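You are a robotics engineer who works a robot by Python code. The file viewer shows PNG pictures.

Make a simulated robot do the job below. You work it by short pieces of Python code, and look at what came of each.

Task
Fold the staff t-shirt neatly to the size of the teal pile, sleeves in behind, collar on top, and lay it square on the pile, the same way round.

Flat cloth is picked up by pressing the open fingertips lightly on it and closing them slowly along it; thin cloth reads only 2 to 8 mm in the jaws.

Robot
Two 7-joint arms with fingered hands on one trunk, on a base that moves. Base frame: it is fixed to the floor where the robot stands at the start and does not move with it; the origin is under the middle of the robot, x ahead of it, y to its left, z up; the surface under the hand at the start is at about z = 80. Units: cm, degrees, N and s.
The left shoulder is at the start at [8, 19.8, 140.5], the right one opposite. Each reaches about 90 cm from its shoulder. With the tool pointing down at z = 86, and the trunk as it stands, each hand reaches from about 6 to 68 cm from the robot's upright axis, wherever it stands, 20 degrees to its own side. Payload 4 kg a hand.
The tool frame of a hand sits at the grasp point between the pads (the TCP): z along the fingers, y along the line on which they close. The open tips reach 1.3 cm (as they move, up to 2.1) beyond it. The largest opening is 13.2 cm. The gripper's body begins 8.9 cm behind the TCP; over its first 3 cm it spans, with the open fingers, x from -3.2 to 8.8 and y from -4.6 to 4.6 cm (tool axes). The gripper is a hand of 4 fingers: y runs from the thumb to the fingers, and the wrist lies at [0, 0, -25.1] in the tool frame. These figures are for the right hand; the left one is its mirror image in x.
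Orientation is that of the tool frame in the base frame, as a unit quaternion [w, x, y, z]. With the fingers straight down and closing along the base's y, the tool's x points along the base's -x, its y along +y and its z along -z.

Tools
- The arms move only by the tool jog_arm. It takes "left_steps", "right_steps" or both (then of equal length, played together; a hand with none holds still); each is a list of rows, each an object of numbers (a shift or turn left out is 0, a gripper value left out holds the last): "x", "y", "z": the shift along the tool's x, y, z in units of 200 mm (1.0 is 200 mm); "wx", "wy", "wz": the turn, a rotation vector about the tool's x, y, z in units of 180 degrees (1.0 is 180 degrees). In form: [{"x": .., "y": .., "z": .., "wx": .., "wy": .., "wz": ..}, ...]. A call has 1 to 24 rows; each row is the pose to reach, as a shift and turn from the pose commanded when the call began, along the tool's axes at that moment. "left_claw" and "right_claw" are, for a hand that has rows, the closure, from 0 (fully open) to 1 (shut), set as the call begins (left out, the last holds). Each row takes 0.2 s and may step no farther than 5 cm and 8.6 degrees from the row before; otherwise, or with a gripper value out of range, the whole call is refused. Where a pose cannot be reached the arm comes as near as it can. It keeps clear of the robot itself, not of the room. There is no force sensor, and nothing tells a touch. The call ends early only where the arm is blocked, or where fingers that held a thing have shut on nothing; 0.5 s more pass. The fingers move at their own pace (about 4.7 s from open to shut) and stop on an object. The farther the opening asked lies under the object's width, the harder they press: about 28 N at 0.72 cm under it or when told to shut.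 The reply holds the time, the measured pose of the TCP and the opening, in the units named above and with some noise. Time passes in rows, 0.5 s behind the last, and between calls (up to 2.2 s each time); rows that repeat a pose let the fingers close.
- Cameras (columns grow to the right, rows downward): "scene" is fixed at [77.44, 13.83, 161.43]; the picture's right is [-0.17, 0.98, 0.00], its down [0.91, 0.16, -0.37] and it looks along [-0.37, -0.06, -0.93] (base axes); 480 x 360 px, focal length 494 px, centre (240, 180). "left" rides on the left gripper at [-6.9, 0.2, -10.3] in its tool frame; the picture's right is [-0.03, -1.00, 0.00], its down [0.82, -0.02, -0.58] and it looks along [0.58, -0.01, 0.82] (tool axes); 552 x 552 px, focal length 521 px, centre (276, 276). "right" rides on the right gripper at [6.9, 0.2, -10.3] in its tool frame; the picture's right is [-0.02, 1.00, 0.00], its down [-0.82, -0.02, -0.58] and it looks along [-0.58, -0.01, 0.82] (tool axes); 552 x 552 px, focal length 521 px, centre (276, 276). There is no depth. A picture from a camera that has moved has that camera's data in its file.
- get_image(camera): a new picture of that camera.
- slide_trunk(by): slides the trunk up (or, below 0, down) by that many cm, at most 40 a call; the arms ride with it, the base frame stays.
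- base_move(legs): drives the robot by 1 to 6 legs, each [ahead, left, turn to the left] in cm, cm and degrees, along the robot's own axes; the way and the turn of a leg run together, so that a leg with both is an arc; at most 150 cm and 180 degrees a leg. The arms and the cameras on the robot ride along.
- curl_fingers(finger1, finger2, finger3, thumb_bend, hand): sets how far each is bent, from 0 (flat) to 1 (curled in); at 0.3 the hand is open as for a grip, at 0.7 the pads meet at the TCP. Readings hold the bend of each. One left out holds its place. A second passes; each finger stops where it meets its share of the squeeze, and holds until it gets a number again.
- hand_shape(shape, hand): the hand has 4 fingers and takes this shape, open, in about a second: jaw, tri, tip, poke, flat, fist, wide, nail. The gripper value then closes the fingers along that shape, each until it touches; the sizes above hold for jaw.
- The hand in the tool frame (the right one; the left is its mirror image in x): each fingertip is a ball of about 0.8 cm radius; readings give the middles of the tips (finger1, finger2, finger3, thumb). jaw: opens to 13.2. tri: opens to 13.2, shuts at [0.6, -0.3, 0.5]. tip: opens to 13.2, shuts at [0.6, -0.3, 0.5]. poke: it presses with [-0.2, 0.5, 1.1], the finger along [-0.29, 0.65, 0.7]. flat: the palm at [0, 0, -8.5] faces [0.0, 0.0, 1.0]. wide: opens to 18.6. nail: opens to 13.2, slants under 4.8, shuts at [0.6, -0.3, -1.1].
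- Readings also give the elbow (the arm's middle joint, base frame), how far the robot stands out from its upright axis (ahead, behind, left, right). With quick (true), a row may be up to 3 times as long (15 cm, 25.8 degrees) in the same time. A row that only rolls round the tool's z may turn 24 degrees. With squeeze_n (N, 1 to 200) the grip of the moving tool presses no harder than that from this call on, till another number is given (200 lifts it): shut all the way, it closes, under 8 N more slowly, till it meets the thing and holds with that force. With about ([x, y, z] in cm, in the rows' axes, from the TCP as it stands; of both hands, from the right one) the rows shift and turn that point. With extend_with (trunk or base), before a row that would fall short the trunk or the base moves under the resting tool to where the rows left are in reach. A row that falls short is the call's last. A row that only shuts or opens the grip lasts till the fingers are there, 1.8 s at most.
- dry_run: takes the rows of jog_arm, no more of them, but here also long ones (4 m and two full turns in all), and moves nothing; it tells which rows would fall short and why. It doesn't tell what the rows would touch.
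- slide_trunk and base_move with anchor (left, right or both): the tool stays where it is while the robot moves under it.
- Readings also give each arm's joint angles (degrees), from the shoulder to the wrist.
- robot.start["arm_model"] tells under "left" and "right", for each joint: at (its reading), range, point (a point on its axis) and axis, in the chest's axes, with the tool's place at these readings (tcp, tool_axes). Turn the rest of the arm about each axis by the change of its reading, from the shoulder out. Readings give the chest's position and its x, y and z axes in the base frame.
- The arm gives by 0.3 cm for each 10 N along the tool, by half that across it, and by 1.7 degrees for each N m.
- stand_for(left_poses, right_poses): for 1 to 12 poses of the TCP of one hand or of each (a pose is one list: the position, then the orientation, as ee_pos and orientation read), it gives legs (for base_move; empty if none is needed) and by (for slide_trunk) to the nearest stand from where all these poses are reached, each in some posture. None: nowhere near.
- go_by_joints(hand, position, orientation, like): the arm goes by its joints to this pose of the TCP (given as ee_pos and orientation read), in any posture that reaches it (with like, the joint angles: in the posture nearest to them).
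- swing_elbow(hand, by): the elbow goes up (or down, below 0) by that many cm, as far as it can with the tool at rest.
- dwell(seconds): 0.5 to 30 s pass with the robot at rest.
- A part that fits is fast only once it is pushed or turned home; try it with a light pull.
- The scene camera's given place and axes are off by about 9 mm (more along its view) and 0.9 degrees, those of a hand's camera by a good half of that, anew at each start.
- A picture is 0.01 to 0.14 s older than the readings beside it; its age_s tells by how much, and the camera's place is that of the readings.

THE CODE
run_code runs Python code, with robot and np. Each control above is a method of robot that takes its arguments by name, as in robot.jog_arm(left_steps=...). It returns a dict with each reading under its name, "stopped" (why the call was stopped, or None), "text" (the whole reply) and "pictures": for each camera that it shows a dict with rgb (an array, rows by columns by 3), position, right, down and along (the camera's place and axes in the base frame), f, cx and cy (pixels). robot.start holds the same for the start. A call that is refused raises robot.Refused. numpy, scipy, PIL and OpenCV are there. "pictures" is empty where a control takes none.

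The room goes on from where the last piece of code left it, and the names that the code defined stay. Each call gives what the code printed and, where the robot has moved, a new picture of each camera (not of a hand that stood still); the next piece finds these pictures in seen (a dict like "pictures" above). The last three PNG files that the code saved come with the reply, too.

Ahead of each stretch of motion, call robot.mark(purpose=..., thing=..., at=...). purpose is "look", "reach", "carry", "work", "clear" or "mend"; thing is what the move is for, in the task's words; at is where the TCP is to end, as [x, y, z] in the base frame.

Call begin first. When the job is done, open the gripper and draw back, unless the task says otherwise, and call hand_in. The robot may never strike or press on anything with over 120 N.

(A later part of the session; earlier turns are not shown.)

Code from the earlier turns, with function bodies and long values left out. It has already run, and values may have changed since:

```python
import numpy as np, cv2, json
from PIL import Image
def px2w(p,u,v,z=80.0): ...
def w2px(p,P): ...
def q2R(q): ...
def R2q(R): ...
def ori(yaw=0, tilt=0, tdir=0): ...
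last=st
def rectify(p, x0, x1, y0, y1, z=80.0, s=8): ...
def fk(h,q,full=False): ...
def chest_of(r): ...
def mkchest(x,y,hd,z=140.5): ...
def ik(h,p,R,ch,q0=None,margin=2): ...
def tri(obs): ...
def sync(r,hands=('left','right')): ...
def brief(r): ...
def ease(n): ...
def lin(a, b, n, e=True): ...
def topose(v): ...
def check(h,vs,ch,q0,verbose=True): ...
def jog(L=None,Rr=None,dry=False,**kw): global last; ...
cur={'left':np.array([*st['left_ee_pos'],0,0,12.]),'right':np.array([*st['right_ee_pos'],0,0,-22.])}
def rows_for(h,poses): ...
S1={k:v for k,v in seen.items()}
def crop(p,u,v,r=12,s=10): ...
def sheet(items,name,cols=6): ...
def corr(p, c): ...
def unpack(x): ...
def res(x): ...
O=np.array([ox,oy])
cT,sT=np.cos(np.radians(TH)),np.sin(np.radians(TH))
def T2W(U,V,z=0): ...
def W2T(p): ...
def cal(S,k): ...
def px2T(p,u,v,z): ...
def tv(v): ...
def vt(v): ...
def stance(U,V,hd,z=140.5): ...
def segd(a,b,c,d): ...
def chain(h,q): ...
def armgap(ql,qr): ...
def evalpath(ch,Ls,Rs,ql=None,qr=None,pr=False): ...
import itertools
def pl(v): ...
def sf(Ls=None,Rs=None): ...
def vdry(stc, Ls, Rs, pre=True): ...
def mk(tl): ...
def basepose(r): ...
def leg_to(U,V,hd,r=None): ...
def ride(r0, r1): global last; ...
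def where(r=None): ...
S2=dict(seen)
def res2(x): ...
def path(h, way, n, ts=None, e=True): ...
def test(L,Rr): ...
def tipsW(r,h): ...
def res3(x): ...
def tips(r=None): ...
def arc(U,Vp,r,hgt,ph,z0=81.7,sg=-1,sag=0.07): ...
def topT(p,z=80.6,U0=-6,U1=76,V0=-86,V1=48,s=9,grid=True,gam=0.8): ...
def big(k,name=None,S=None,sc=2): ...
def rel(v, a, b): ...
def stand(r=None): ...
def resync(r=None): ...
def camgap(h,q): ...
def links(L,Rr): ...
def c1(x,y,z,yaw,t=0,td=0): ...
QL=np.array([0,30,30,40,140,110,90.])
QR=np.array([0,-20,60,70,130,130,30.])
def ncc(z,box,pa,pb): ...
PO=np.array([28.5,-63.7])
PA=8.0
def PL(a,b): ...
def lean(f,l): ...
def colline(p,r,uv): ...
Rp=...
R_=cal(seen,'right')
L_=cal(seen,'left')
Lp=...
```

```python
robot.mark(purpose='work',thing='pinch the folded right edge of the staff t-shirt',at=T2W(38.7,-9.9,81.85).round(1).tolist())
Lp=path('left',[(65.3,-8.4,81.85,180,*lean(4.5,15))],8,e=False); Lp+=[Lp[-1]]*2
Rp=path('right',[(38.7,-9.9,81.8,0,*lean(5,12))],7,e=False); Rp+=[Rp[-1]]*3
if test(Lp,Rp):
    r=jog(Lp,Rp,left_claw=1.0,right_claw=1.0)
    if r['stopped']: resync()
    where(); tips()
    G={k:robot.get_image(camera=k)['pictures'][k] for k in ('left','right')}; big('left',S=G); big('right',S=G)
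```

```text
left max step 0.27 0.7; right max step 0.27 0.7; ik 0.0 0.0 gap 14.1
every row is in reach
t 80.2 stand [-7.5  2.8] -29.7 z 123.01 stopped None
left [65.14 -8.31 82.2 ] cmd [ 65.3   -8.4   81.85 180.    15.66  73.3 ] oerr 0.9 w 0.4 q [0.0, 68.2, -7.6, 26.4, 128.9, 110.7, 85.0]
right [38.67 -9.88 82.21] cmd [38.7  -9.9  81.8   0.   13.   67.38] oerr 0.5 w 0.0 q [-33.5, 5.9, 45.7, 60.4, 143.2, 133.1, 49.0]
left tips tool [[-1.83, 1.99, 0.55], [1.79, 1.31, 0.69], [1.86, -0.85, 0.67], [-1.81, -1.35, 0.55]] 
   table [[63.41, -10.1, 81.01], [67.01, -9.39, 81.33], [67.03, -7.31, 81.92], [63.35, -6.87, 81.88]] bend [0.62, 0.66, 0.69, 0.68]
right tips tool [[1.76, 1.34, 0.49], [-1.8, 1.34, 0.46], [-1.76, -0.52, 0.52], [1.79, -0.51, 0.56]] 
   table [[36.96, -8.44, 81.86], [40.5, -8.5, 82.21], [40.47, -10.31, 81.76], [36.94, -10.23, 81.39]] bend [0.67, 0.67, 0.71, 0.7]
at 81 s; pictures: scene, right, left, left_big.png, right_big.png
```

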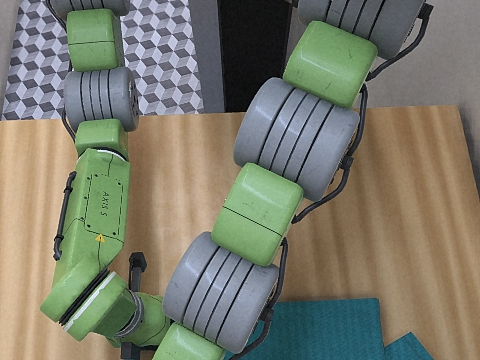

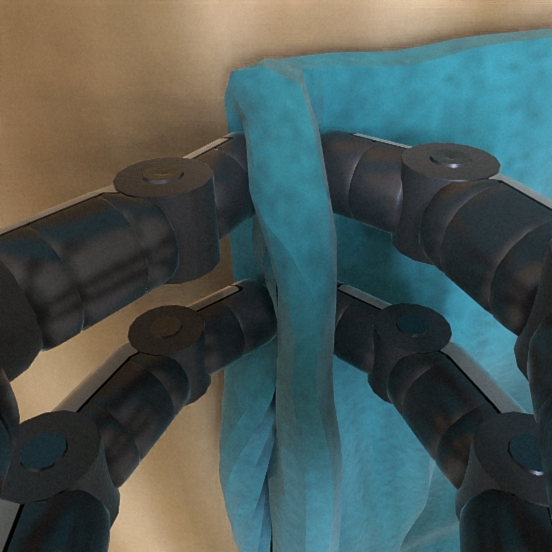

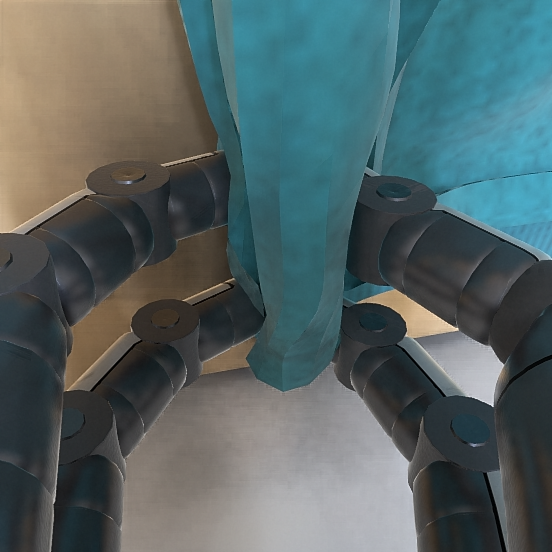

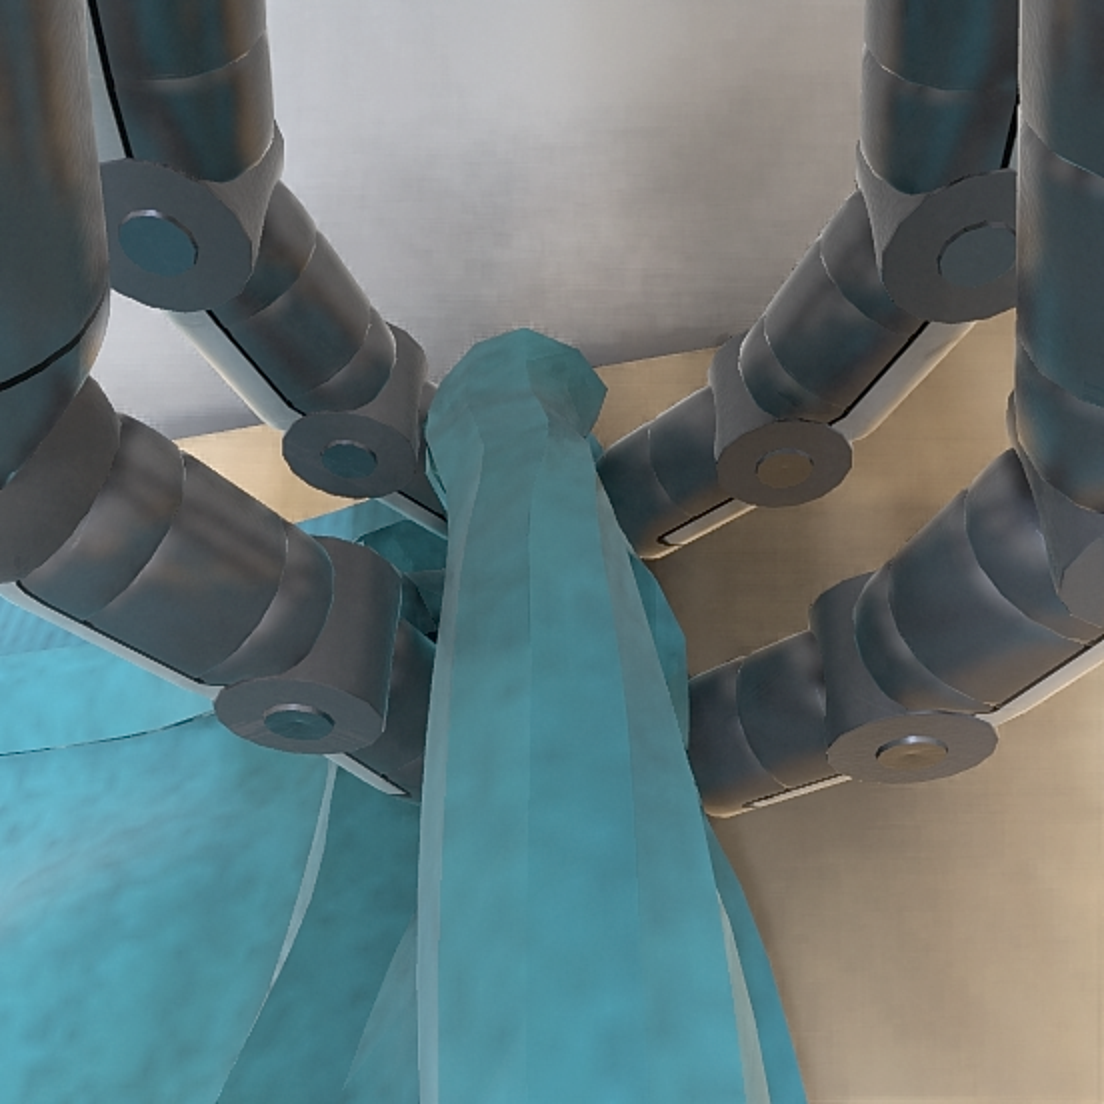

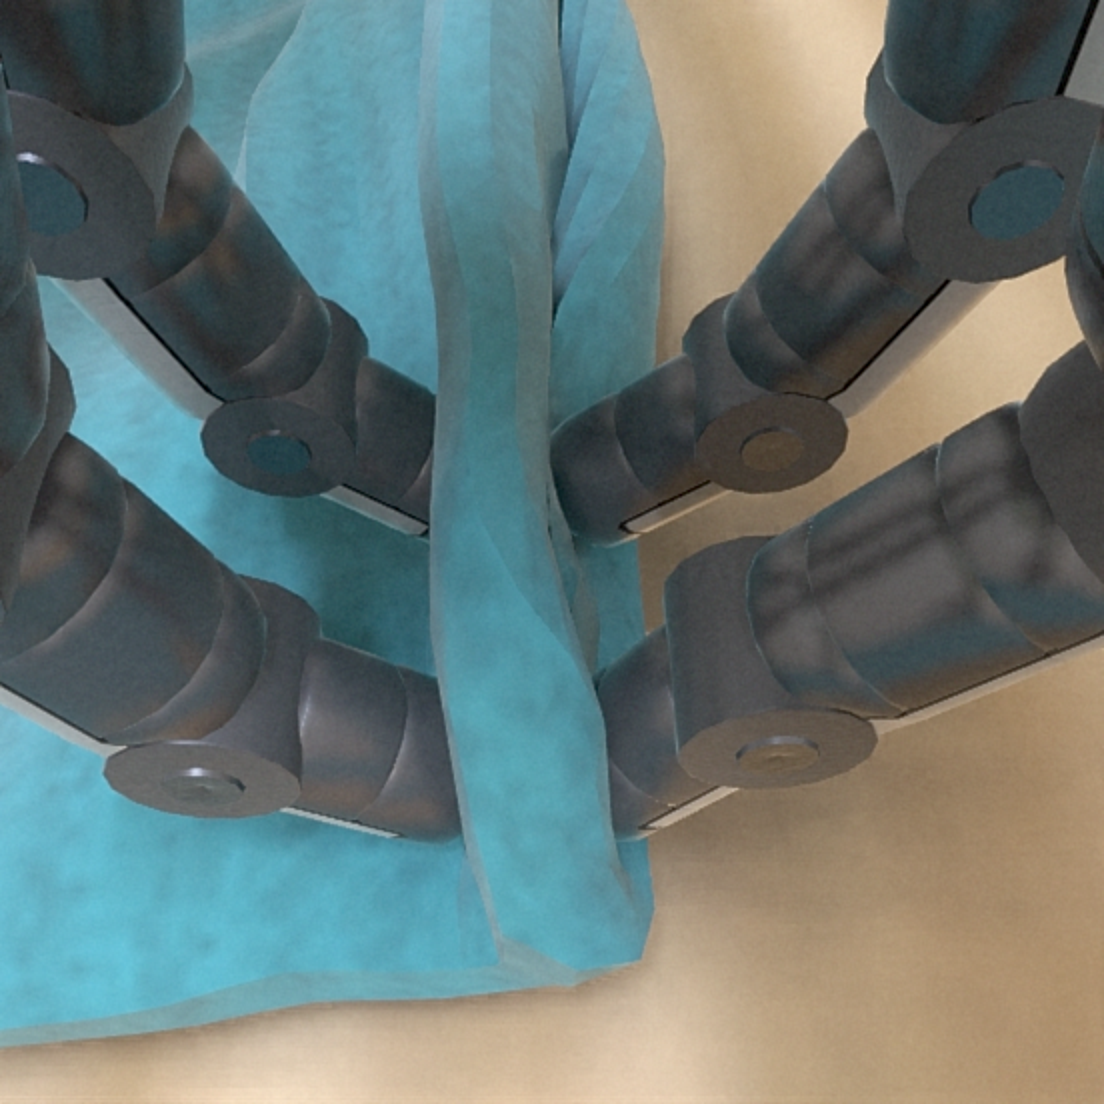

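```python
robot.mark(purpose='carry',thing='staff t-shirt, by its right edge, to the teal pile',at=T2W(*PL(3.9,-14.3),107).round(1).tolist())
Lp=path('left',[(65.2,-8.6,85,180,*lean(4.5,11)),(64.2,-12,92,180,*lean(4,2))],9,ts=[0.33,1])
Rp=path('right',[(38.5,-10,85,0,*lean(4,9)),(37.4,-13.8,92,0,*lean(2,2))],9,ts=[0.33,1])
if test(Lp,Rp):
    r=jog(Lp,Rp)
    if r['stopped']: resync()
    where(); tips()
    G={k:robot.get_image(camera=k)['pictures'][k] for k in ('left','right')}; big('left',S=G); big('right',S=G)
```

```text
left max step 1.56 1.8; right max step 1.61 1.4; ik 0.0 0.0 gap 12.7
every row is in reach
t 83.1 stand [-7.3  2.8] -29.7 z 123.0 stopped None
left [ 64.05 -11.82  91.9 ] cmd [ 64.2  -12.    92.   180.     4.47  26.57] oerr 0.9 w 0.4 q [1.0, 54.1, 12.1, 44.6, 122.4, 138.6, 64.8]
right [ 37.37 -13.77  92.  ] cmd [ 37.4  -13.8   92.     0.     2.83  45.  ] oerr 0.3 w 0.0 q [-34.2, 3.5, 72.7, 42.5, 114.2, 157.1, 27.8]
left tips tool [[-1.83, 1.21, 0.33], [1.69, 1.0, 0.45], [1.77, -0.57, 0.58], [-1.77, -0.89, 0.47]] 
   table [[62.26, -13.03, 91.38], [65.78, -12.78, 91.53], [65.85, -11.21, 91.48], [62.31, -10.92, 91.34]] bend [0.68, 0.69, 0.71, 0.69]
right tips tool [[1.84, 1.3, 0.37], [-1.81, 1.11, 0.42], [-1.76, -0.52, 0.52], [1.79, -0.51, 0.56]] 
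   table [[35.55, -12.45, 91.61], [39.2, -12.66, 91.69], [39.14, -14.28, 91.53], [35.6, -14.25, 91.35]] bend [0.68, 0.68, 0.71, 0.7]
at 83 s; pictures: scene, right, left, left_big.png, right_big.png
```

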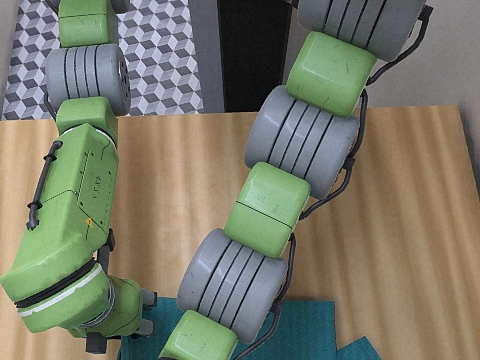

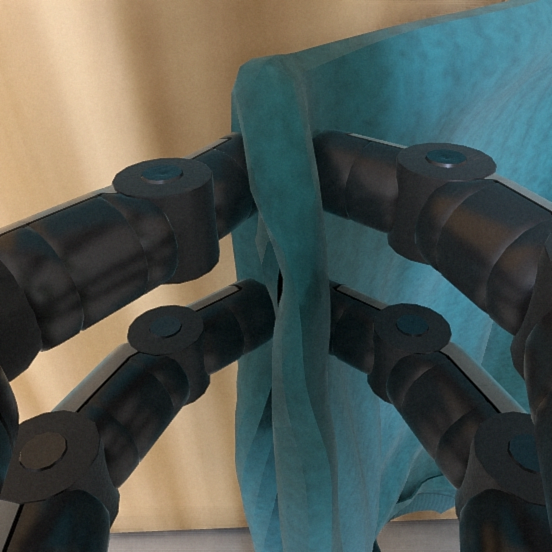

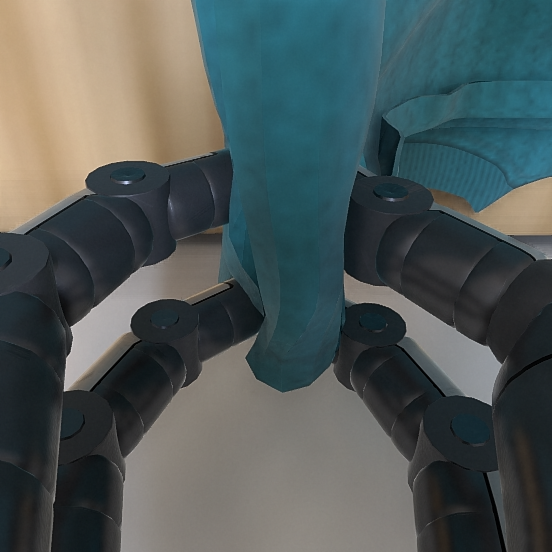

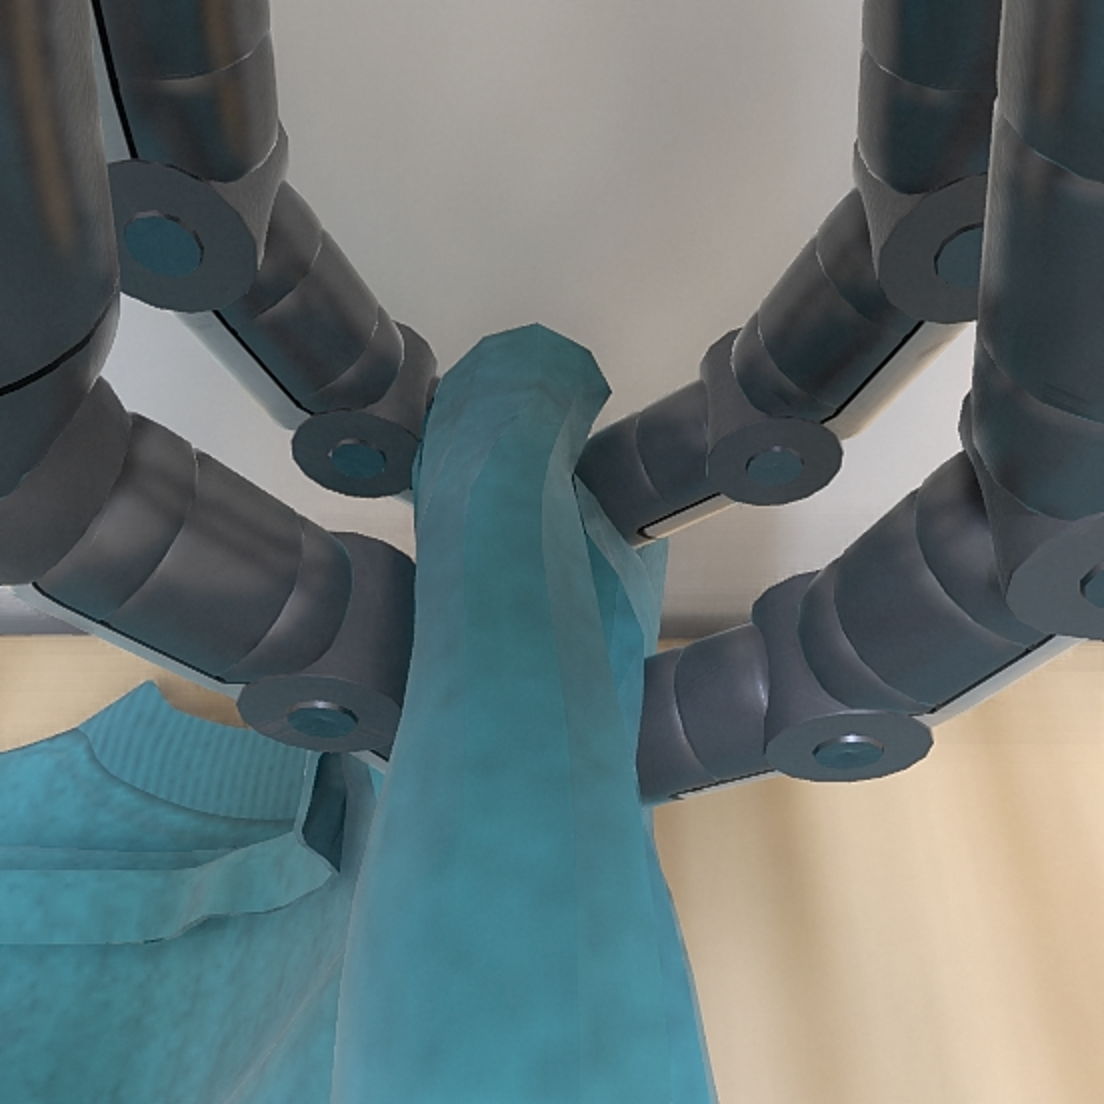

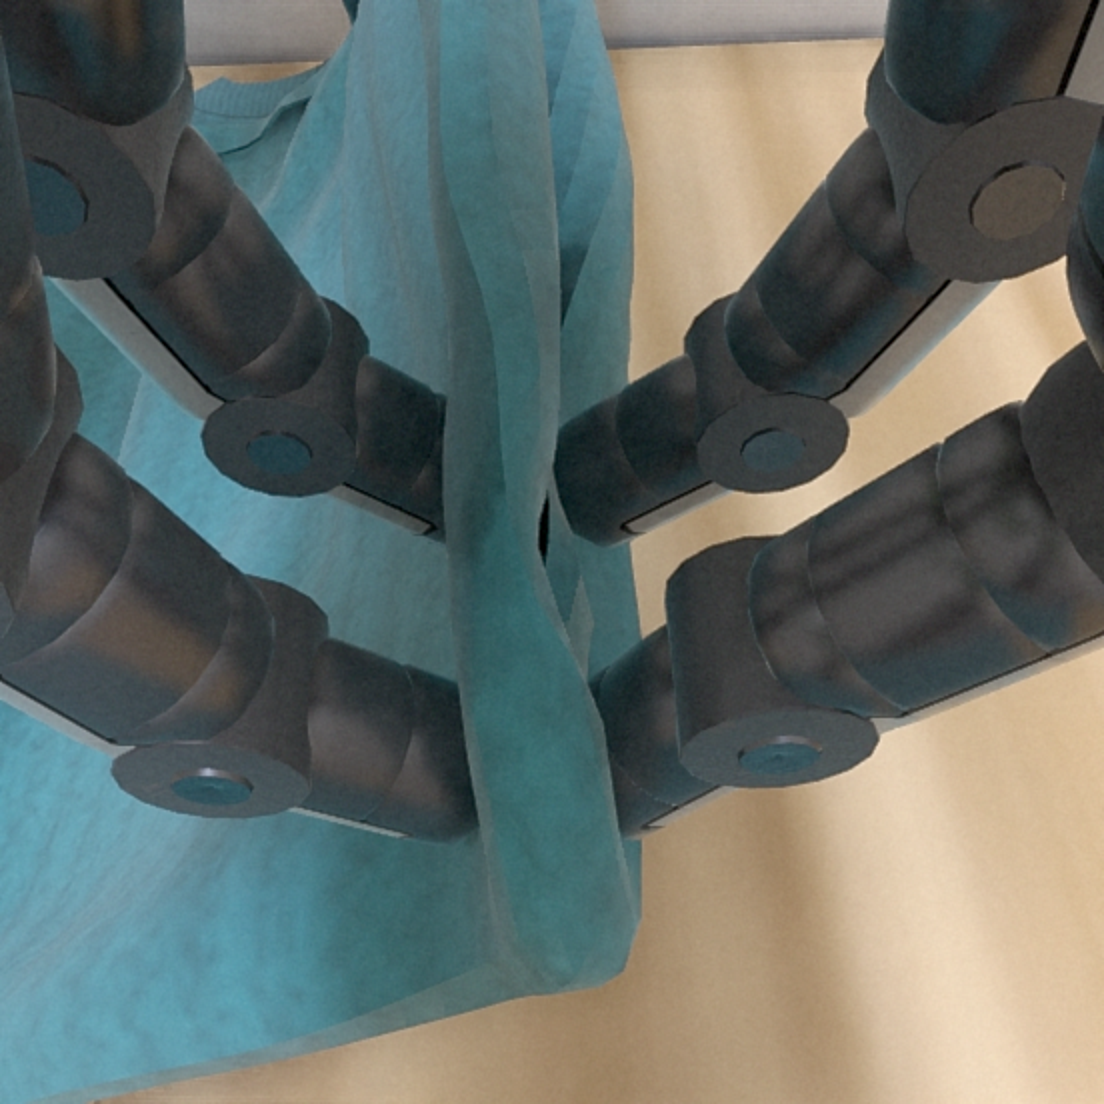

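```python
aN,aF=3.9,30.4
def PP(a,b,z,yaw,f,l):
    t,d=lean(f,l); return (*PL(a,b),z,yaw+PA,t,d+PA)
Rs=[PP(aN,-5.5,118.5,0,6,-14),PP(aN,-14.3,107.6,0,0,-16),PP(aN,-2.7,97,0,2,-18),PP(aN,8.9,86.7,0,3,-18),PP(aN,17,86,0,5,5)]
Ls=[PP(aF,-5.5,116.8,180,12,-30),PP(aF,-14.3,105.9,180,15,-40),PP(aF,-3.5,96,180,12,-32),PP(aF,7.2,86.7,180,8,-22),PP(aF,15.5,86,180,8,0)]
print(np.round(Ls,1))
res_=[]
for (hd,U),V,z in itertools.product(((-30,-7.4),),(-26,-30,-34,-38),(141.5,136,131)):
    e=evalpath(stance(U,V,hd,z),Ls[1:],Rs[1:],QL,QR); e0=evalpath(stance(U,V,hd,141.5),Ls[:2],Rs[:2],QL,QR); print((U,V,hd,z),[float(a) for a in e],[float(a) for a in e0])
```

```text
[[ 59.4 -64.9 116.8 188.   32.3 -60.2]
 [ 60.6 -73.6 105.9 188.   42.7 -61.4]
 [ 59.1 -62.9  96.  188.   34.2 -61.4]
 [ 57.6 -52.3  86.7 188.   23.4 -62. ]
 [ 56.4 -44.1  86.  188.    8.    8. ]]
(-7.4, -26, -30, 141.5) [10.2, 0.0, 15.2] [10.2, 0.0, 18.5]
(-7.4, -26, -30, 136) [7.8, 0.0, 16.1] [10.2, 0.0, 18.5]
(-7.4, -26, -30, 131) [5.7, 0.0, 16.9] [10.2, 0.0, 18.5]
(-7.4, -30, -30, 141.5) [9.1, 0.0, 14.2] [9.1, 0.0, 18.8]
(-7.4, -30, -30, 136) [6.4, 0.0, 15.2] [9.1, 0.0, 18.8]
(-7.4, -30, -30, 131) [4.1, 0.0, 16.0] [9.1, 0.0, 18.8]
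(-7.4, -34, -30, 141.5) [8.4, 0.0, 13.0] [8.4, 0.0, 19.0]
(-7.4, -34, -30, 136) [5.5, 0.0, 14.0] [8.4, 0.0, 19.0]
(-7.4, -34, -30, 131) [2.9, 0.0, 14.9] [8.4, 0.0, 19.0]
(-7.4, -38, -30, 141.5) [8.0, 0.0, 11.5] [8.0, 0.8, 19.1]
(-7.4, -38, -30, 136) [4.9, 0.0, 12.8] [8.0, 0.8, 19.1]
(-7.4, -38, -30, 131) [2.1, 0.0, 13.2] [8.0, 0.8, 19.1]
at 83 s; pictures: none, as the robot has not moved
```

```python
evalpath(stance(-7.4,-32,-30,141.5),Ls,Rs,QL,QR,pr=True)
for f,l in ((15,-40),(25,-30),(25,-40),(30,-25),(20,-20),(35,-35)):
    v=PP(aF,-14.3,105.9,180,f,l); p,R=topose(tv(v)); w=W2T(p-25.1*R.apply([0,0,1]))
    print(f,l,w.round(1),[round(float(sum(ik('left',p,R,stance(-7.4,V,-30,z),QL)[1:])),1) for V in (-32,-38) for z in (141.5,131)])
print(W2T(stance(-7.4,-32,-30)[0]+stance(-7.4,-32,-30)[1]@np.array([7.86,19.72,0])))
```

```text
[ -8.  37.  34.  48. 157. 108. 105.] 0.0 [-16.  -7.  93.  41. 101. 156.  -5.] 0.0 22.6
[-16.  53. -12.  64. 162.  77. 125.] 8.7 [ -8.   3.  68.  43. 116. 133.   6.] 0.0 18.9
[-10.  41. -12.  73. 162.  85. 114.] 7.6 [-23. -12.  60.  58. 121. 121.  30.] 0.0 16.9
[ -2.  34. -12.  70. 162.  87. 104.] 5.7 [-39. -11.  46.  57. 127. 108.  56.] 0.0 13.6
[ -1.  37. -13.  67. 144. 102.  97.] 0.0 [-36. -13.  45.  62. 151. 107.  54.] 0.0 16.3
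15 -40 [ 52.5 -58.7 124.3] [8.7, 3.4, 8.0, 2.1]
25 -30 [ 48.9 -63.  125.4] [0.0, 0.0, 0.0, 0.0]
25 -40 [ 48.8 -59.5 123. ] [2.5, 0.0, 2.9, 0.0]
30 -25 [ 47.2 -65.3 125.4] [0.0, 0.0, 0.0, 0.0]
20 -20 [ 51.1 -66.5 128. ] [0.2, 0.0, 0.0, 0.0]
35 -35 [ 45.4 -62.1 122.2] [0.0, 0.0, 0.0, 0.0]
[  9.26695967 -18.85197904 140.5       ]
at 83 s; pictures: none, as the robot has not moved
```

```python
Rs=[PP(aN,-5.5,118.5,0,14,-14),PP(aN,-14.3,107.6,0,0,-16),PP(aN,-2.7,97,0,4,-14),PP(aN,8.9,86.7,0,8,-12),PP(aN,17,86,0,8,5)]
Ls=[PP(aF,-5.5,116.8,180,18,-18),PP(aF,-14.3,105.9,180,22,-22),PP(aF,-3.5,96,180,15,-18),PP(aF,7.2,86.7,180,9,-13),PP(aF,15.5,86,180,8,0)]
for (hd,U),V,z in itertools.product(((-30,-7.4),),(-27,-30,-33,-36),(140,137,134)):
    e=evalpath(stance(U,V,hd,z),Ls,Rs,QL,QR); print((U,V,hd,z),[float(a) for a in e])
evalpath(stance(-7.4,-31,-30,137),Ls,Rs,QL,QR,pr=True)
```

```text
(-7.4, -27, -30, 140) [4.2, 0.0, 16.6]
(-7.4, -27, -30, 137) [6.8, 0.0, 16.6]
(-7.4, -27, -30, 134) [8.2, 0.8, 16.6]
(-7.4, -30, -30, 140) [8.1, 0.0, 16.2]
(-7.4, -30, -30, 137) [0.0, 0.0, 16.3]
(-7.4, -30, -30, 134) [0.0, 2.4, 16.4]
(-7.4, -33, -30, 140) [0.0, 0.0, 16.1]
(-7.4, -33, -30, 137) [0.0, 0.6, 15.9]
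(-7.4, -33, -30, 134) [0.0, 3.8, 15.9]
(-7.4, -36, -30, 140) [0.0, 0.0, 14.9]
(-7.4, -36, -30, 137) [0.0, 1.7, 14.8]
(-7.4, -36, -30, 134) [0.0, 5.0, 14.8]
[-14.  49.  33.  38. 138. 116. 102.] 0.0 [-13.  -8.  93.  51. 101. 161. -11.] 0.0 20.4
[-20.  66.   4.  26. 151.  77. 127.] 0.0 [ -7.   7.  68.  44. 108. 144.  -4.] 0.0 16.3
[-12.  39.  16.  45. 153.  91. 113.] 0.0 [-19. -10.  59.  66. 118. 133.  17.] 0.0 17.5
[ -4.  27.  17.  50. 156.  94. 104.] 0.0 [-34. -15.  45.  73. 131. 114.  46.] 0.0 16.5
[ -1.  22.  23.  50. 141. 107.  95.] 0.0 [-35. -15.  43.  74. 147. 116.  49.] 0.0 17.3
at 83 s; pictures: none, as the robot has not moved
```

```python
E2=(-7.4,-33,-29.7); A=stand()[:3]
def pre(v,dz): w=list(rel(v,E2,A)); w[2]-=dz; return tuple(w)
Lg=pre(PP(aF,-4.5,117.2,180,18,-18),17); Rg=pre(PP(aN,-4.5,118.9,0,15,-14),17); print(np.round(Lg,1),np.round(Rg,1))
Lp=path('left',[Lg],14); Rp=path('right',[Rg],14)
links(Lp,Rp); ok=test(Lp,Rp)
```

```text
[ 59.3 -28.1 100.2 188.   25.5 -37. ] [ 33.1 -31.8 101.9   8.   20.5 -35. ]
left link end [[21.6, 19.9], [21.3, 19.5], [20.9, 19.0], [20.7, 18.5], [20.5, 18.0], [20.4, 17.5], [20.4, 17.1]]
right link end [[8.6, -19.3], [7.7, -19.9], [6.6, -20.5], [5.5, -21.0], [4.5, -21.2], [3.8, -21.3], [3.5, -21.1]]
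left max step 1.67 2.3; right max step 1.87 1.9; ik 0.0 0.0 gap 14.0
every row is in reach
at 83 s; pictures: scene
```

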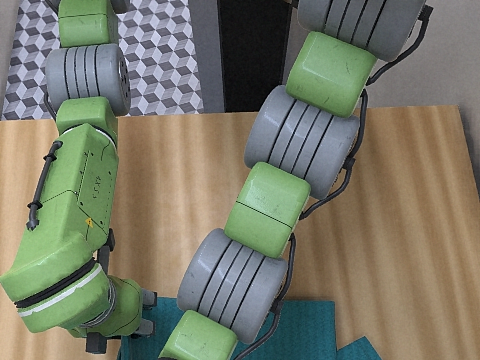

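```python
r=jog(Lp,Rp)
if r['stopped']: resync()
where()
if not r['stopped']:
    r0=last; r=robot.slide_trunk(by=140-last['chest position'][2]); ride(r0,r); where()
```

```text
t 87.4 stand [-7.4  2.7] -29.7 z 122.87 stopped None
left [ 59.32 -28.12  99.96] cmd [ 59.33 -28.14 100.2  187.99  25.46 -37.01] oerr 0.7 w 0.4 q [-12.7, 47.3, 18.3, 60.4, 132.8, 125.7, 95.5]
right [ 32.96 -31.85 101.83] cmd [ 33.09 -31.83 101.9    7.99  20.52 -35.03] oerr 0.3 w 0.0 q [-16.6, -14.0, 90.3, 59.6, 102.9, 157.8, -4.5]
t 91.2 stand [-7.3  2.7] -29.7 z 139.63 stopped None
left [ 59.35 -28.08 117.01] cmd [ 59.35 -28.08 117.01 187.99  25.46 -37.01] oerr 0.7 w 0.4 q [-12.7, 47.6, 18.1, 60.7, 132.5, 126.4, 95.0]
right [ 33.01 -31.88 118.92] cmd [ 33.01 -31.88 118.92   7.99  20.52 -35.03] oerr 0.3 w 0.0 q [-16.6, -14.3, 92.0, 57.9, 103.7, 157.0, -3.7]
at 91 s; pictures: scene, right, left
```

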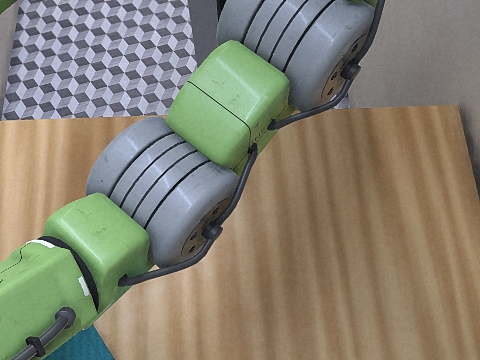

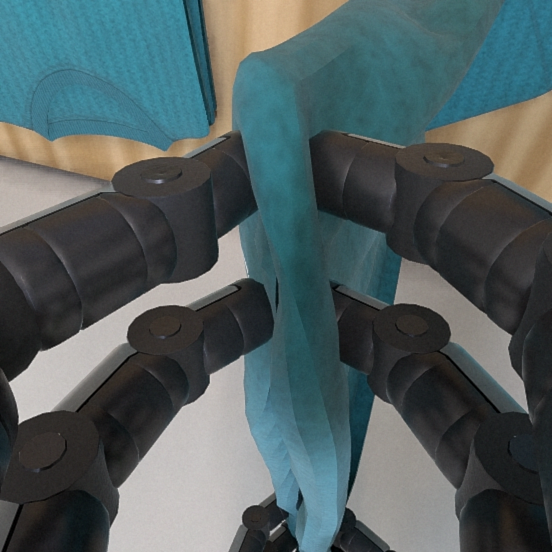

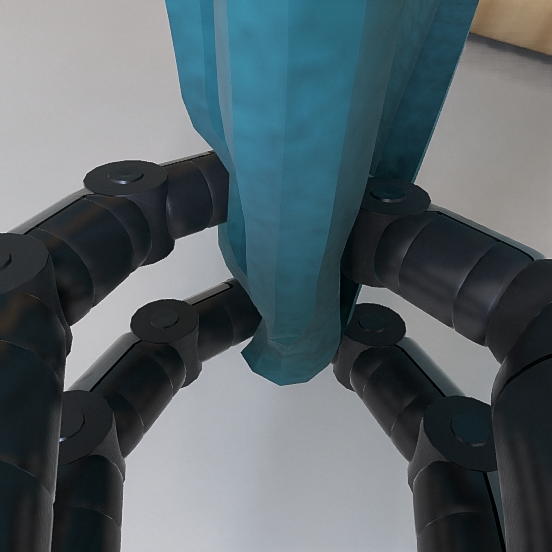

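```python
S8=dict(seen); R_=cal(seen,'right')
print('collar tips',W2T(tri([(R_,(165,150)),(cal(S1,'right'),(375.3,366.5)),(cal(S2,'left'),(134.6,344.8))])[0]).round(1),W2T(tri([(R_,(52,141)),(cal(S1,'right'),(294,410)),(cal(S2,'left'),(46,398))])[0]).round(1))
print('left edge',px2T(R_,207,135,83.2),px2T(R_,183,0,83.2),'sleeve',px2T(R_,428,130,80.5),px2T(R_,552,90,80.5),px2T(cal(seen,'scene'),93,326,80.5),px2T(cal(seen,'scene'),115,360,80.5))
r0=last; r=robot.base_move(legs=[leg_to(*E2)]); ride(r0,r); where()
```

```text
collar tips [ 62.7 -51.1  82.5] [ 65.4 -65.8  82.3]
left edge [ 58.8 -46.   83.2] [ 45.4 -47.9  83.2] sleeve [ 54.4 -24.2  80.5] [ 48.  -15.4  80.5] [ 36.8 -21.7  80.5] [ 42.1 -17.9  80.5]
t 95.0 stand [ -7.9 -34.1] -29.4 z 139.63 stopped None
left [ 58.92 -64.48 117.02] cmd [ 58.92 -64.48 117.02 188.28  25.46 -36.72] oerr 0.7 w 0.4 q [-12.7, 47.6, 18.2, 60.9, 132.3, 126.6, 95.0]
right [ 32.64 -68.4  118.98] cmd [ 32.64 -68.4  118.98   8.28  20.52 -34.74] oerr 0.3 w 0.0 q [-16.6, -14.3, 92.3, 57.7, 103.5, 157.1, -3.8]
at 95 s; pictures: scene, right, left
```

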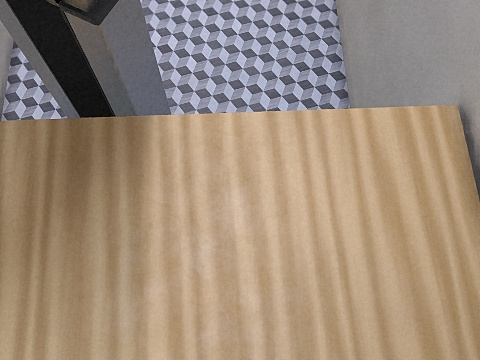

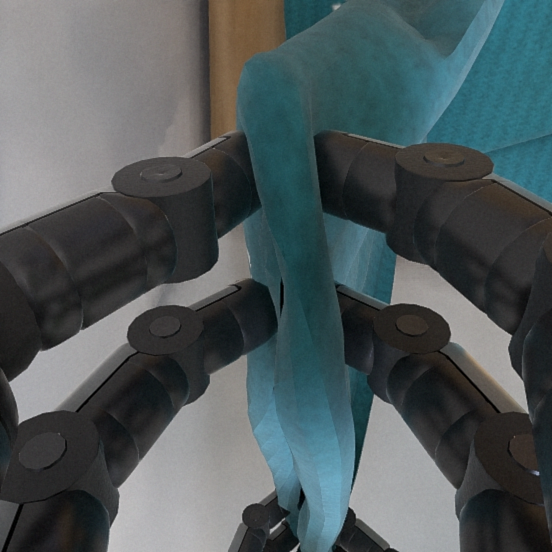

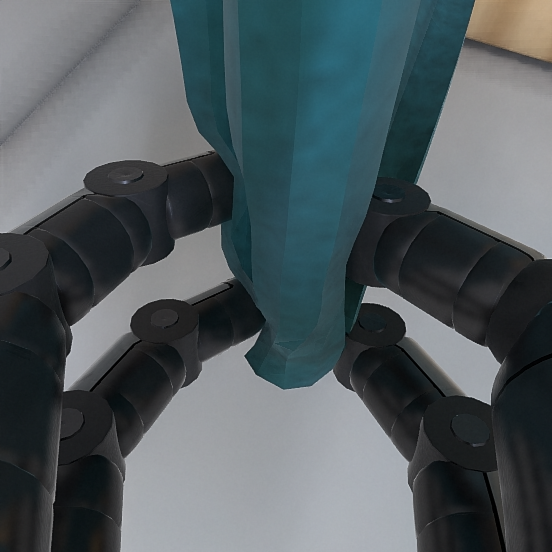

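```python
S9=dict(seen); R_=cal(seen,'right')
def T2P(p): c,s_=np.cos(np.radians(PA)),np.sin(np.radians(PA)); d=np.array(p[:2])-PO; return np.array([c*d[0]+s_*d[1],-s_*d[0]+c*d[1],*p[2:3]]).round(1)
def px2P(p,u,v,z): return T2P(W2T(px2w(p,u,v,z)))
big('right',sc=2.4)
print([px2P(R_,u,v,83.5).tolist() for u,v in [(284,0),(286,35),(503,0),(428,135),(465,153),(552,130)]])
print(T2P(vt(cur['right'])),T2P(vt(cur['left'])))
Rp=path('right',[PP(aN,-8.5,115.5,0,8,-15),PP(aN,-14.3,107.6,0,-2,-16)],12,ts=[0.33,1])
Lp=path('left',[PP(aF,-8.5,113.8,180,20,-20),PP(aF,-14.3,105.9,180,23,-22)],12,ts=[0.33,1])
ok=test(Lp,Rp)
```

```text
[[13.1, -13.6, 83.5], [15.9, -13.6, 83.5], [12.2, 2.9, 83.5], [24.3, -0.4, 83.5], [25.9, 3.3, 83.5], [22.6, 9.8, 83.5]]
[  3.4  -5.2 119. ] [ 30.  -5. 117.]
left max step 1.51 1.1; right max step 1.51 1.9; ik 0.0 0.0 gap 15.2
every row is in reach
at 97 s; pictures: scene, right_big.png
```

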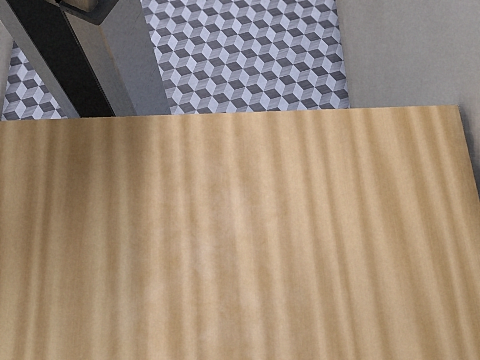

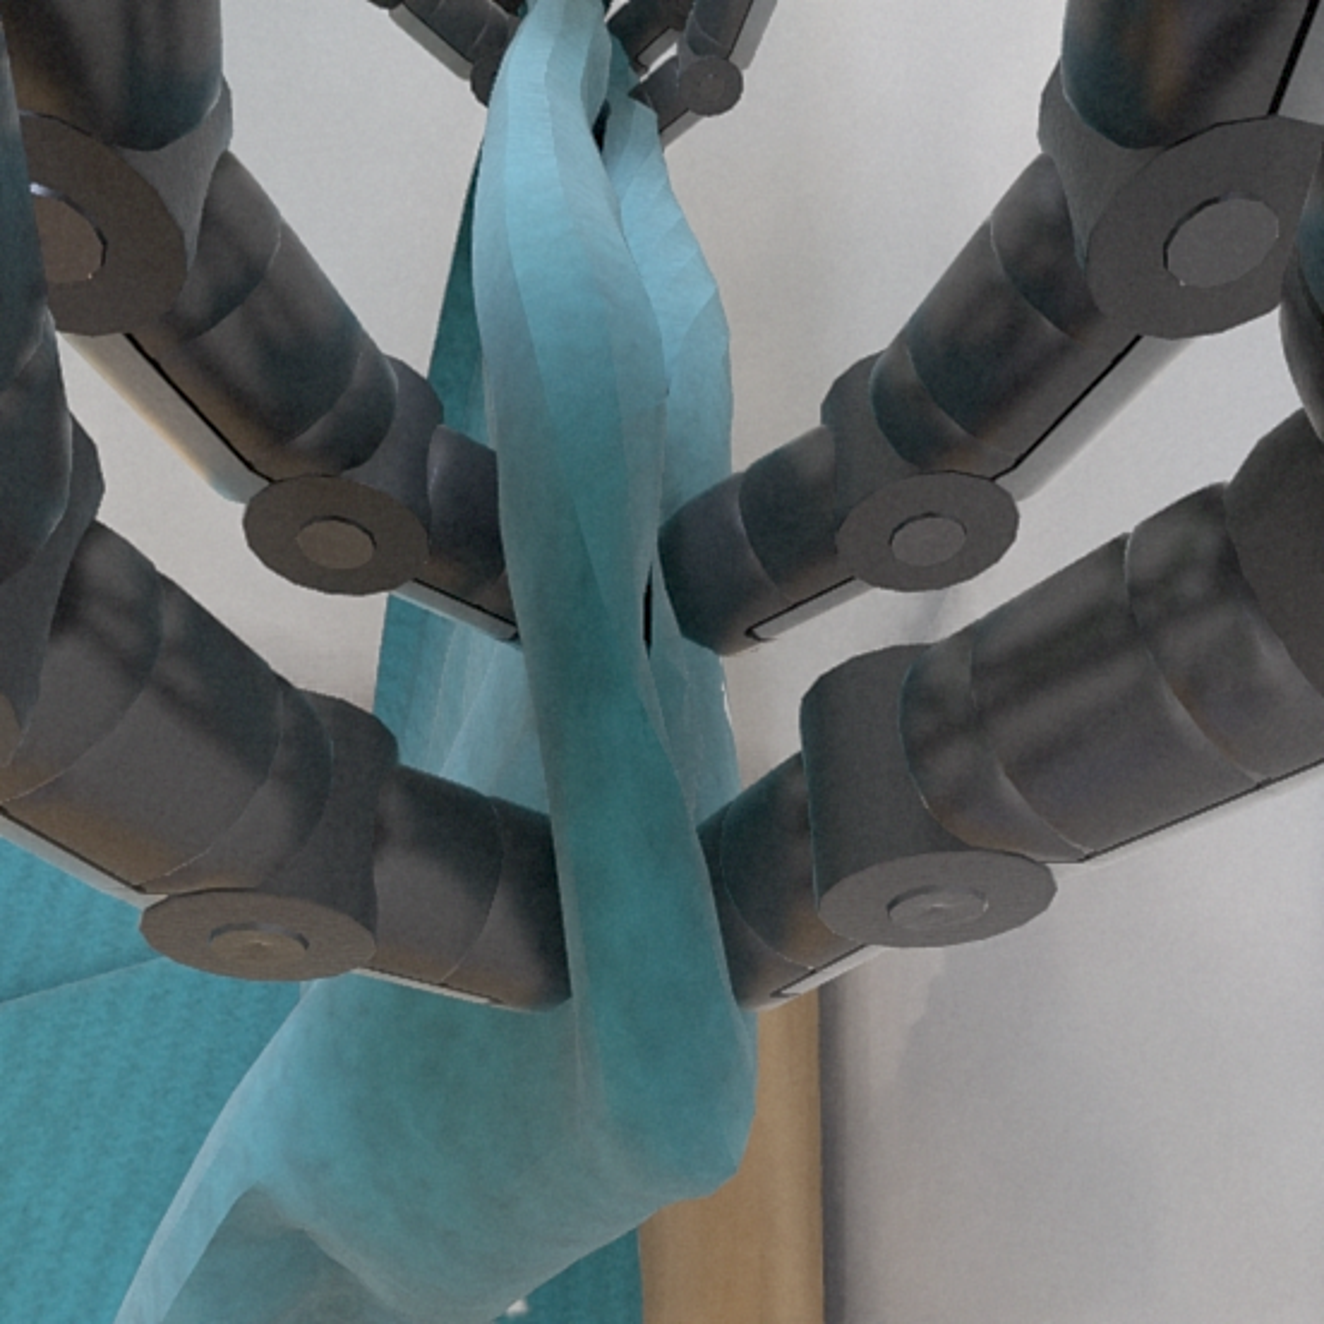

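```python
Rp=path('right',[PP(aN,-10.5,117.6,0,4,-13)],7)
Lp=path('left',[PP(aF,-10.5,115.9,180,21,-20)],7)
if test(Lp,Rp):
    r=jog(Lp,Rp)
    if r['stopped']: resync()
    where(); G={'right':robot.get_image(camera='right')['pictures']['right']}; big('right',S=G,sc=2.4)
```

```text
left max step 1.0 0.9; right max step 0.97 2.0; ik 0.0 0.0 gap 17.8
every row is in reach
t 98.8 stand [ -7.8 -34. ] -29.4 z 139.63 stopped None
left [ 59.98 -69.82 115.91] cmd [ 60.07 -69.87 115.9  188.    29.   -35.6 ] oerr 0.3 w 0.4 q [-16.1, 55.4, 9.9, 54.0, 139.5, 110.5, 106.6]
right [ 33.85 -73.51 117.62] cmd [ 33.82 -73.56 117.6    8.    13.6  -64.9 ] oerr 0.3 w 0.0 q [-12.2, 2.0, 89.9, 34.6, 99.1, 158.7, -10.3]
at 99 s; pictures: scene, right, left, right_big.png
```

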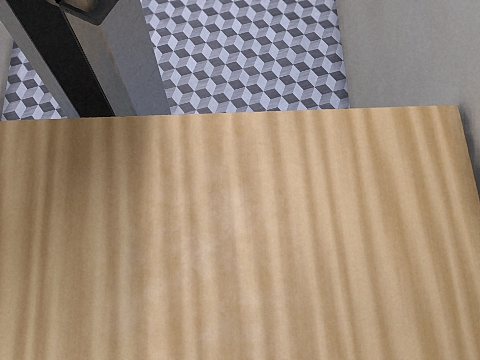

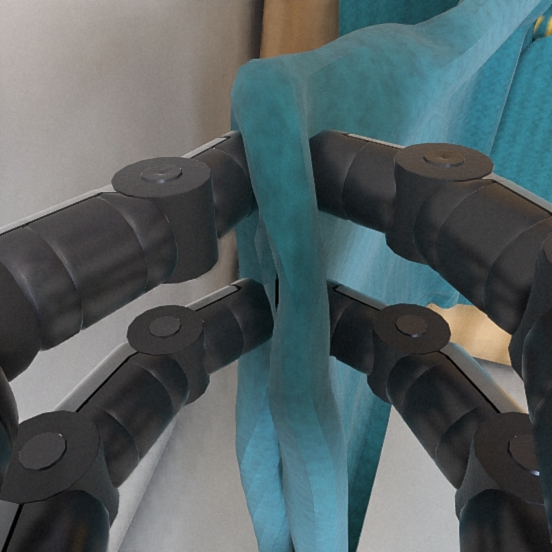

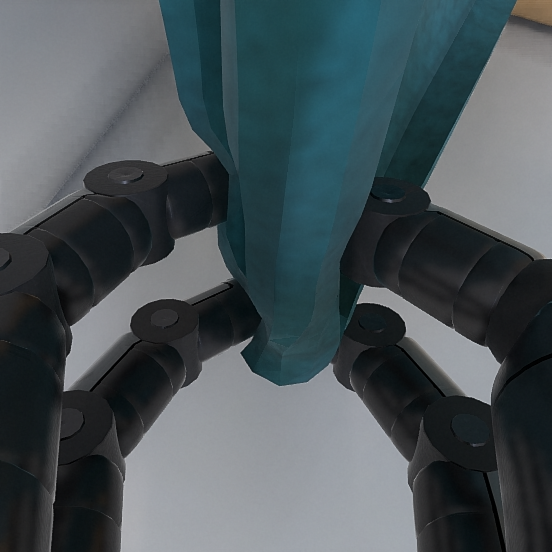

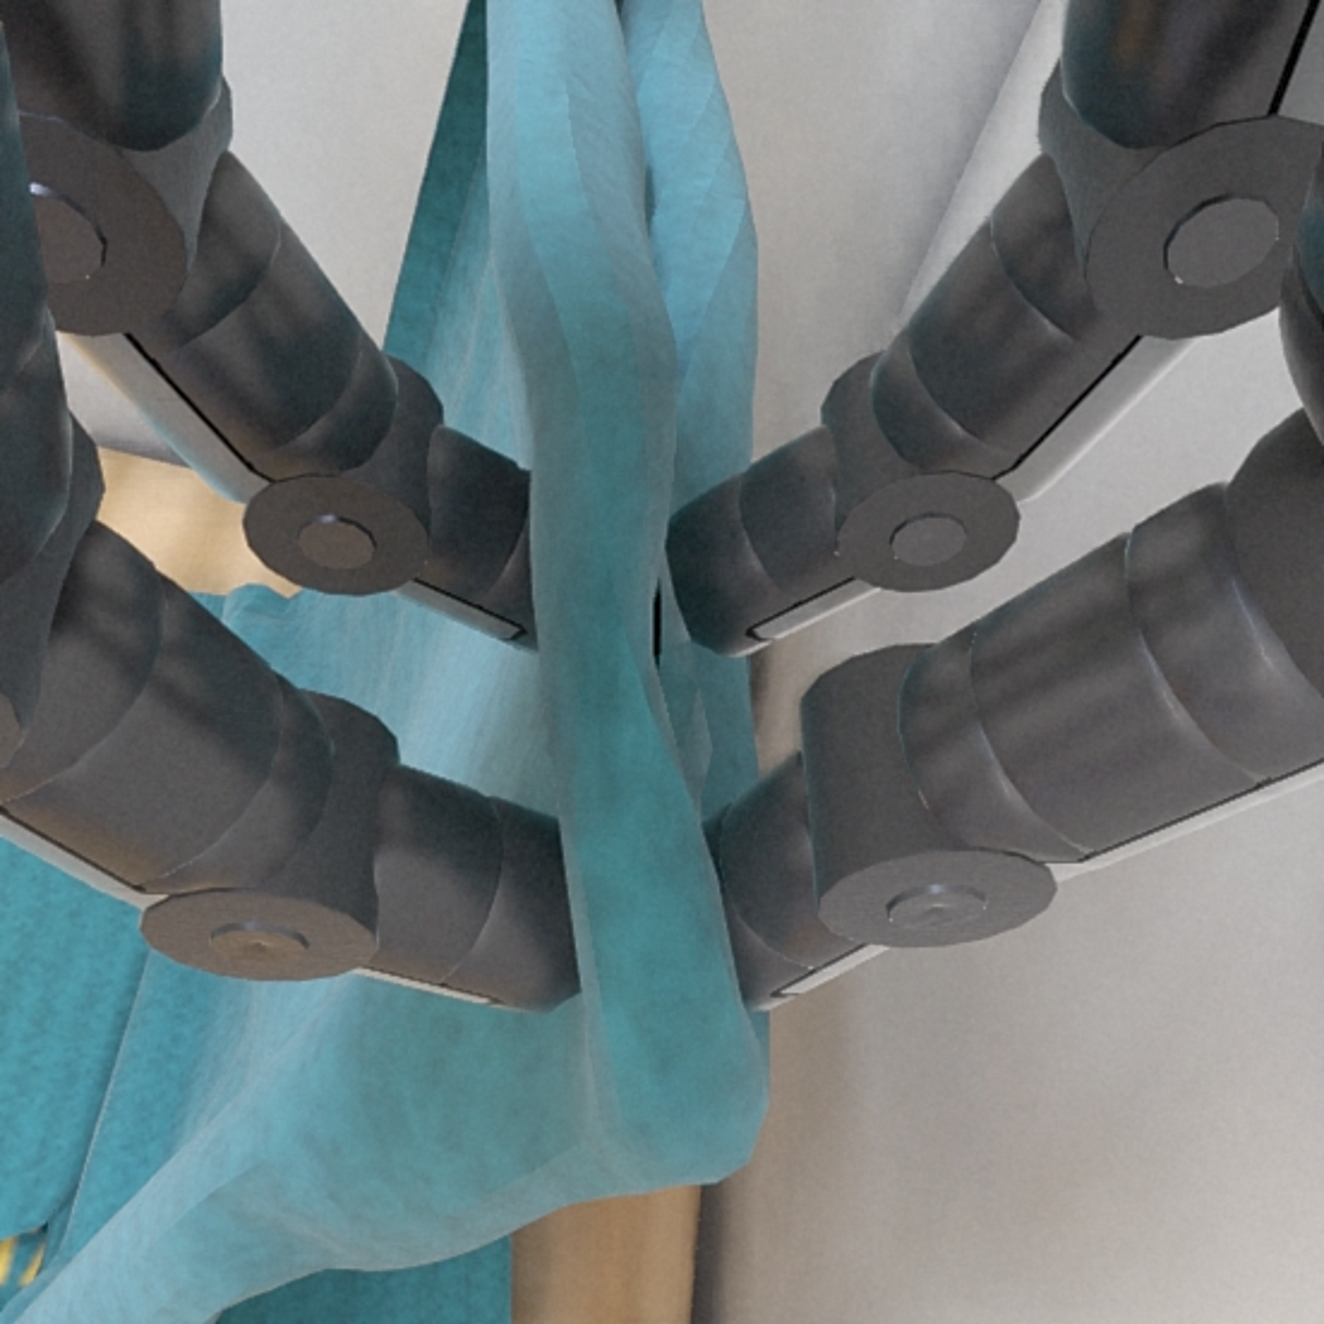

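```python
S10=dict(seen); R_=cal(seen,'right')
for z in (83.8,85.5): print(z,[px2P(R_,u,v,z).tolist() for u,v in [(548,0),(533,35),(520,55),(492,150),(458,297),(448,308),(552,42)]])
def topP(p,z,a0=-6,a1=42,b0=-20,b1=22,s=22,gam=0.75):
    As=a1-(np.arange(int((a1-a0)*s))+.5)/s; Bs=b1-(np.arange(int((b1-b0)*s))+.5)/s; B,A_=np.meshgrid(Bs,As); Uu,Vv=PL(A_,B)
    W=np.stack([O[0]+cT*Uu-sT*Vv,O[1]+sT*Uu+cT*Vv,np.full_like(Uu,z)],-1)
    uv=w2px(p,W).astype(np.float32); uv[(W-np.array(p['position']))@np.array(p['along'])<=0]=-10
    im=cv2.remap(np.ascontiguousarray(p['rgb']),uv[...,0]-0.5,uv[...,1]-0.5,cv2.INTER_CUBIC); im=(255*(im/255.)**gam).astype(np.uint8)
    for a in range(-5,41,5):
        for b in range(-20,21,5): cv2.drawMarker(im,(int((b1-b)*s),int((a1-a)*s)),(255,255,0),cv2.MARKER_CROSS,5,1)
        cv2.putText(im,str(a),(0,int((a1-a)*s)+4),0,0.45,(255,0,0),1)
    for b in range(-20,21,5): cv2.putText(im,str(b),(int((b1-b)*s)-10,12),0,0.45,(255,0,0),1)
    cv2.rectangle(im,(int((b1-13.6)*s),int((a1-35.3)*s)),(int((b1+13.6)*s),int(a1*s)),(255,0,255),1)
    return im
Image.fromarray(np.hstack([topP(R_,83.8,s=17),topP(cal(S1,'right'),83.2,s=17)])).save('top.png')
```

```text
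83.8 [[5.4, 0.5, 83.8], [7.7, 0.1, 83.8], [9.0, -0.4, 83.8], [16.5, -0.7, 83.8], [32.4, -0.4, 83.8], [34.1, -1.1, 83.8], [8.1, 1.5, 83.8]]
85.5 [[5.1, 0.1, 85.5], [7.2, -0.2, 85.5], [8.6, -0.7, 85.5], [15.7, -1.0, 85.5], [31.0, -0.7, 85.5], [32.6, -1.4, 85.5], [7.6, 1.1, 85.5]]
at 99 s; pictures: top.png
```

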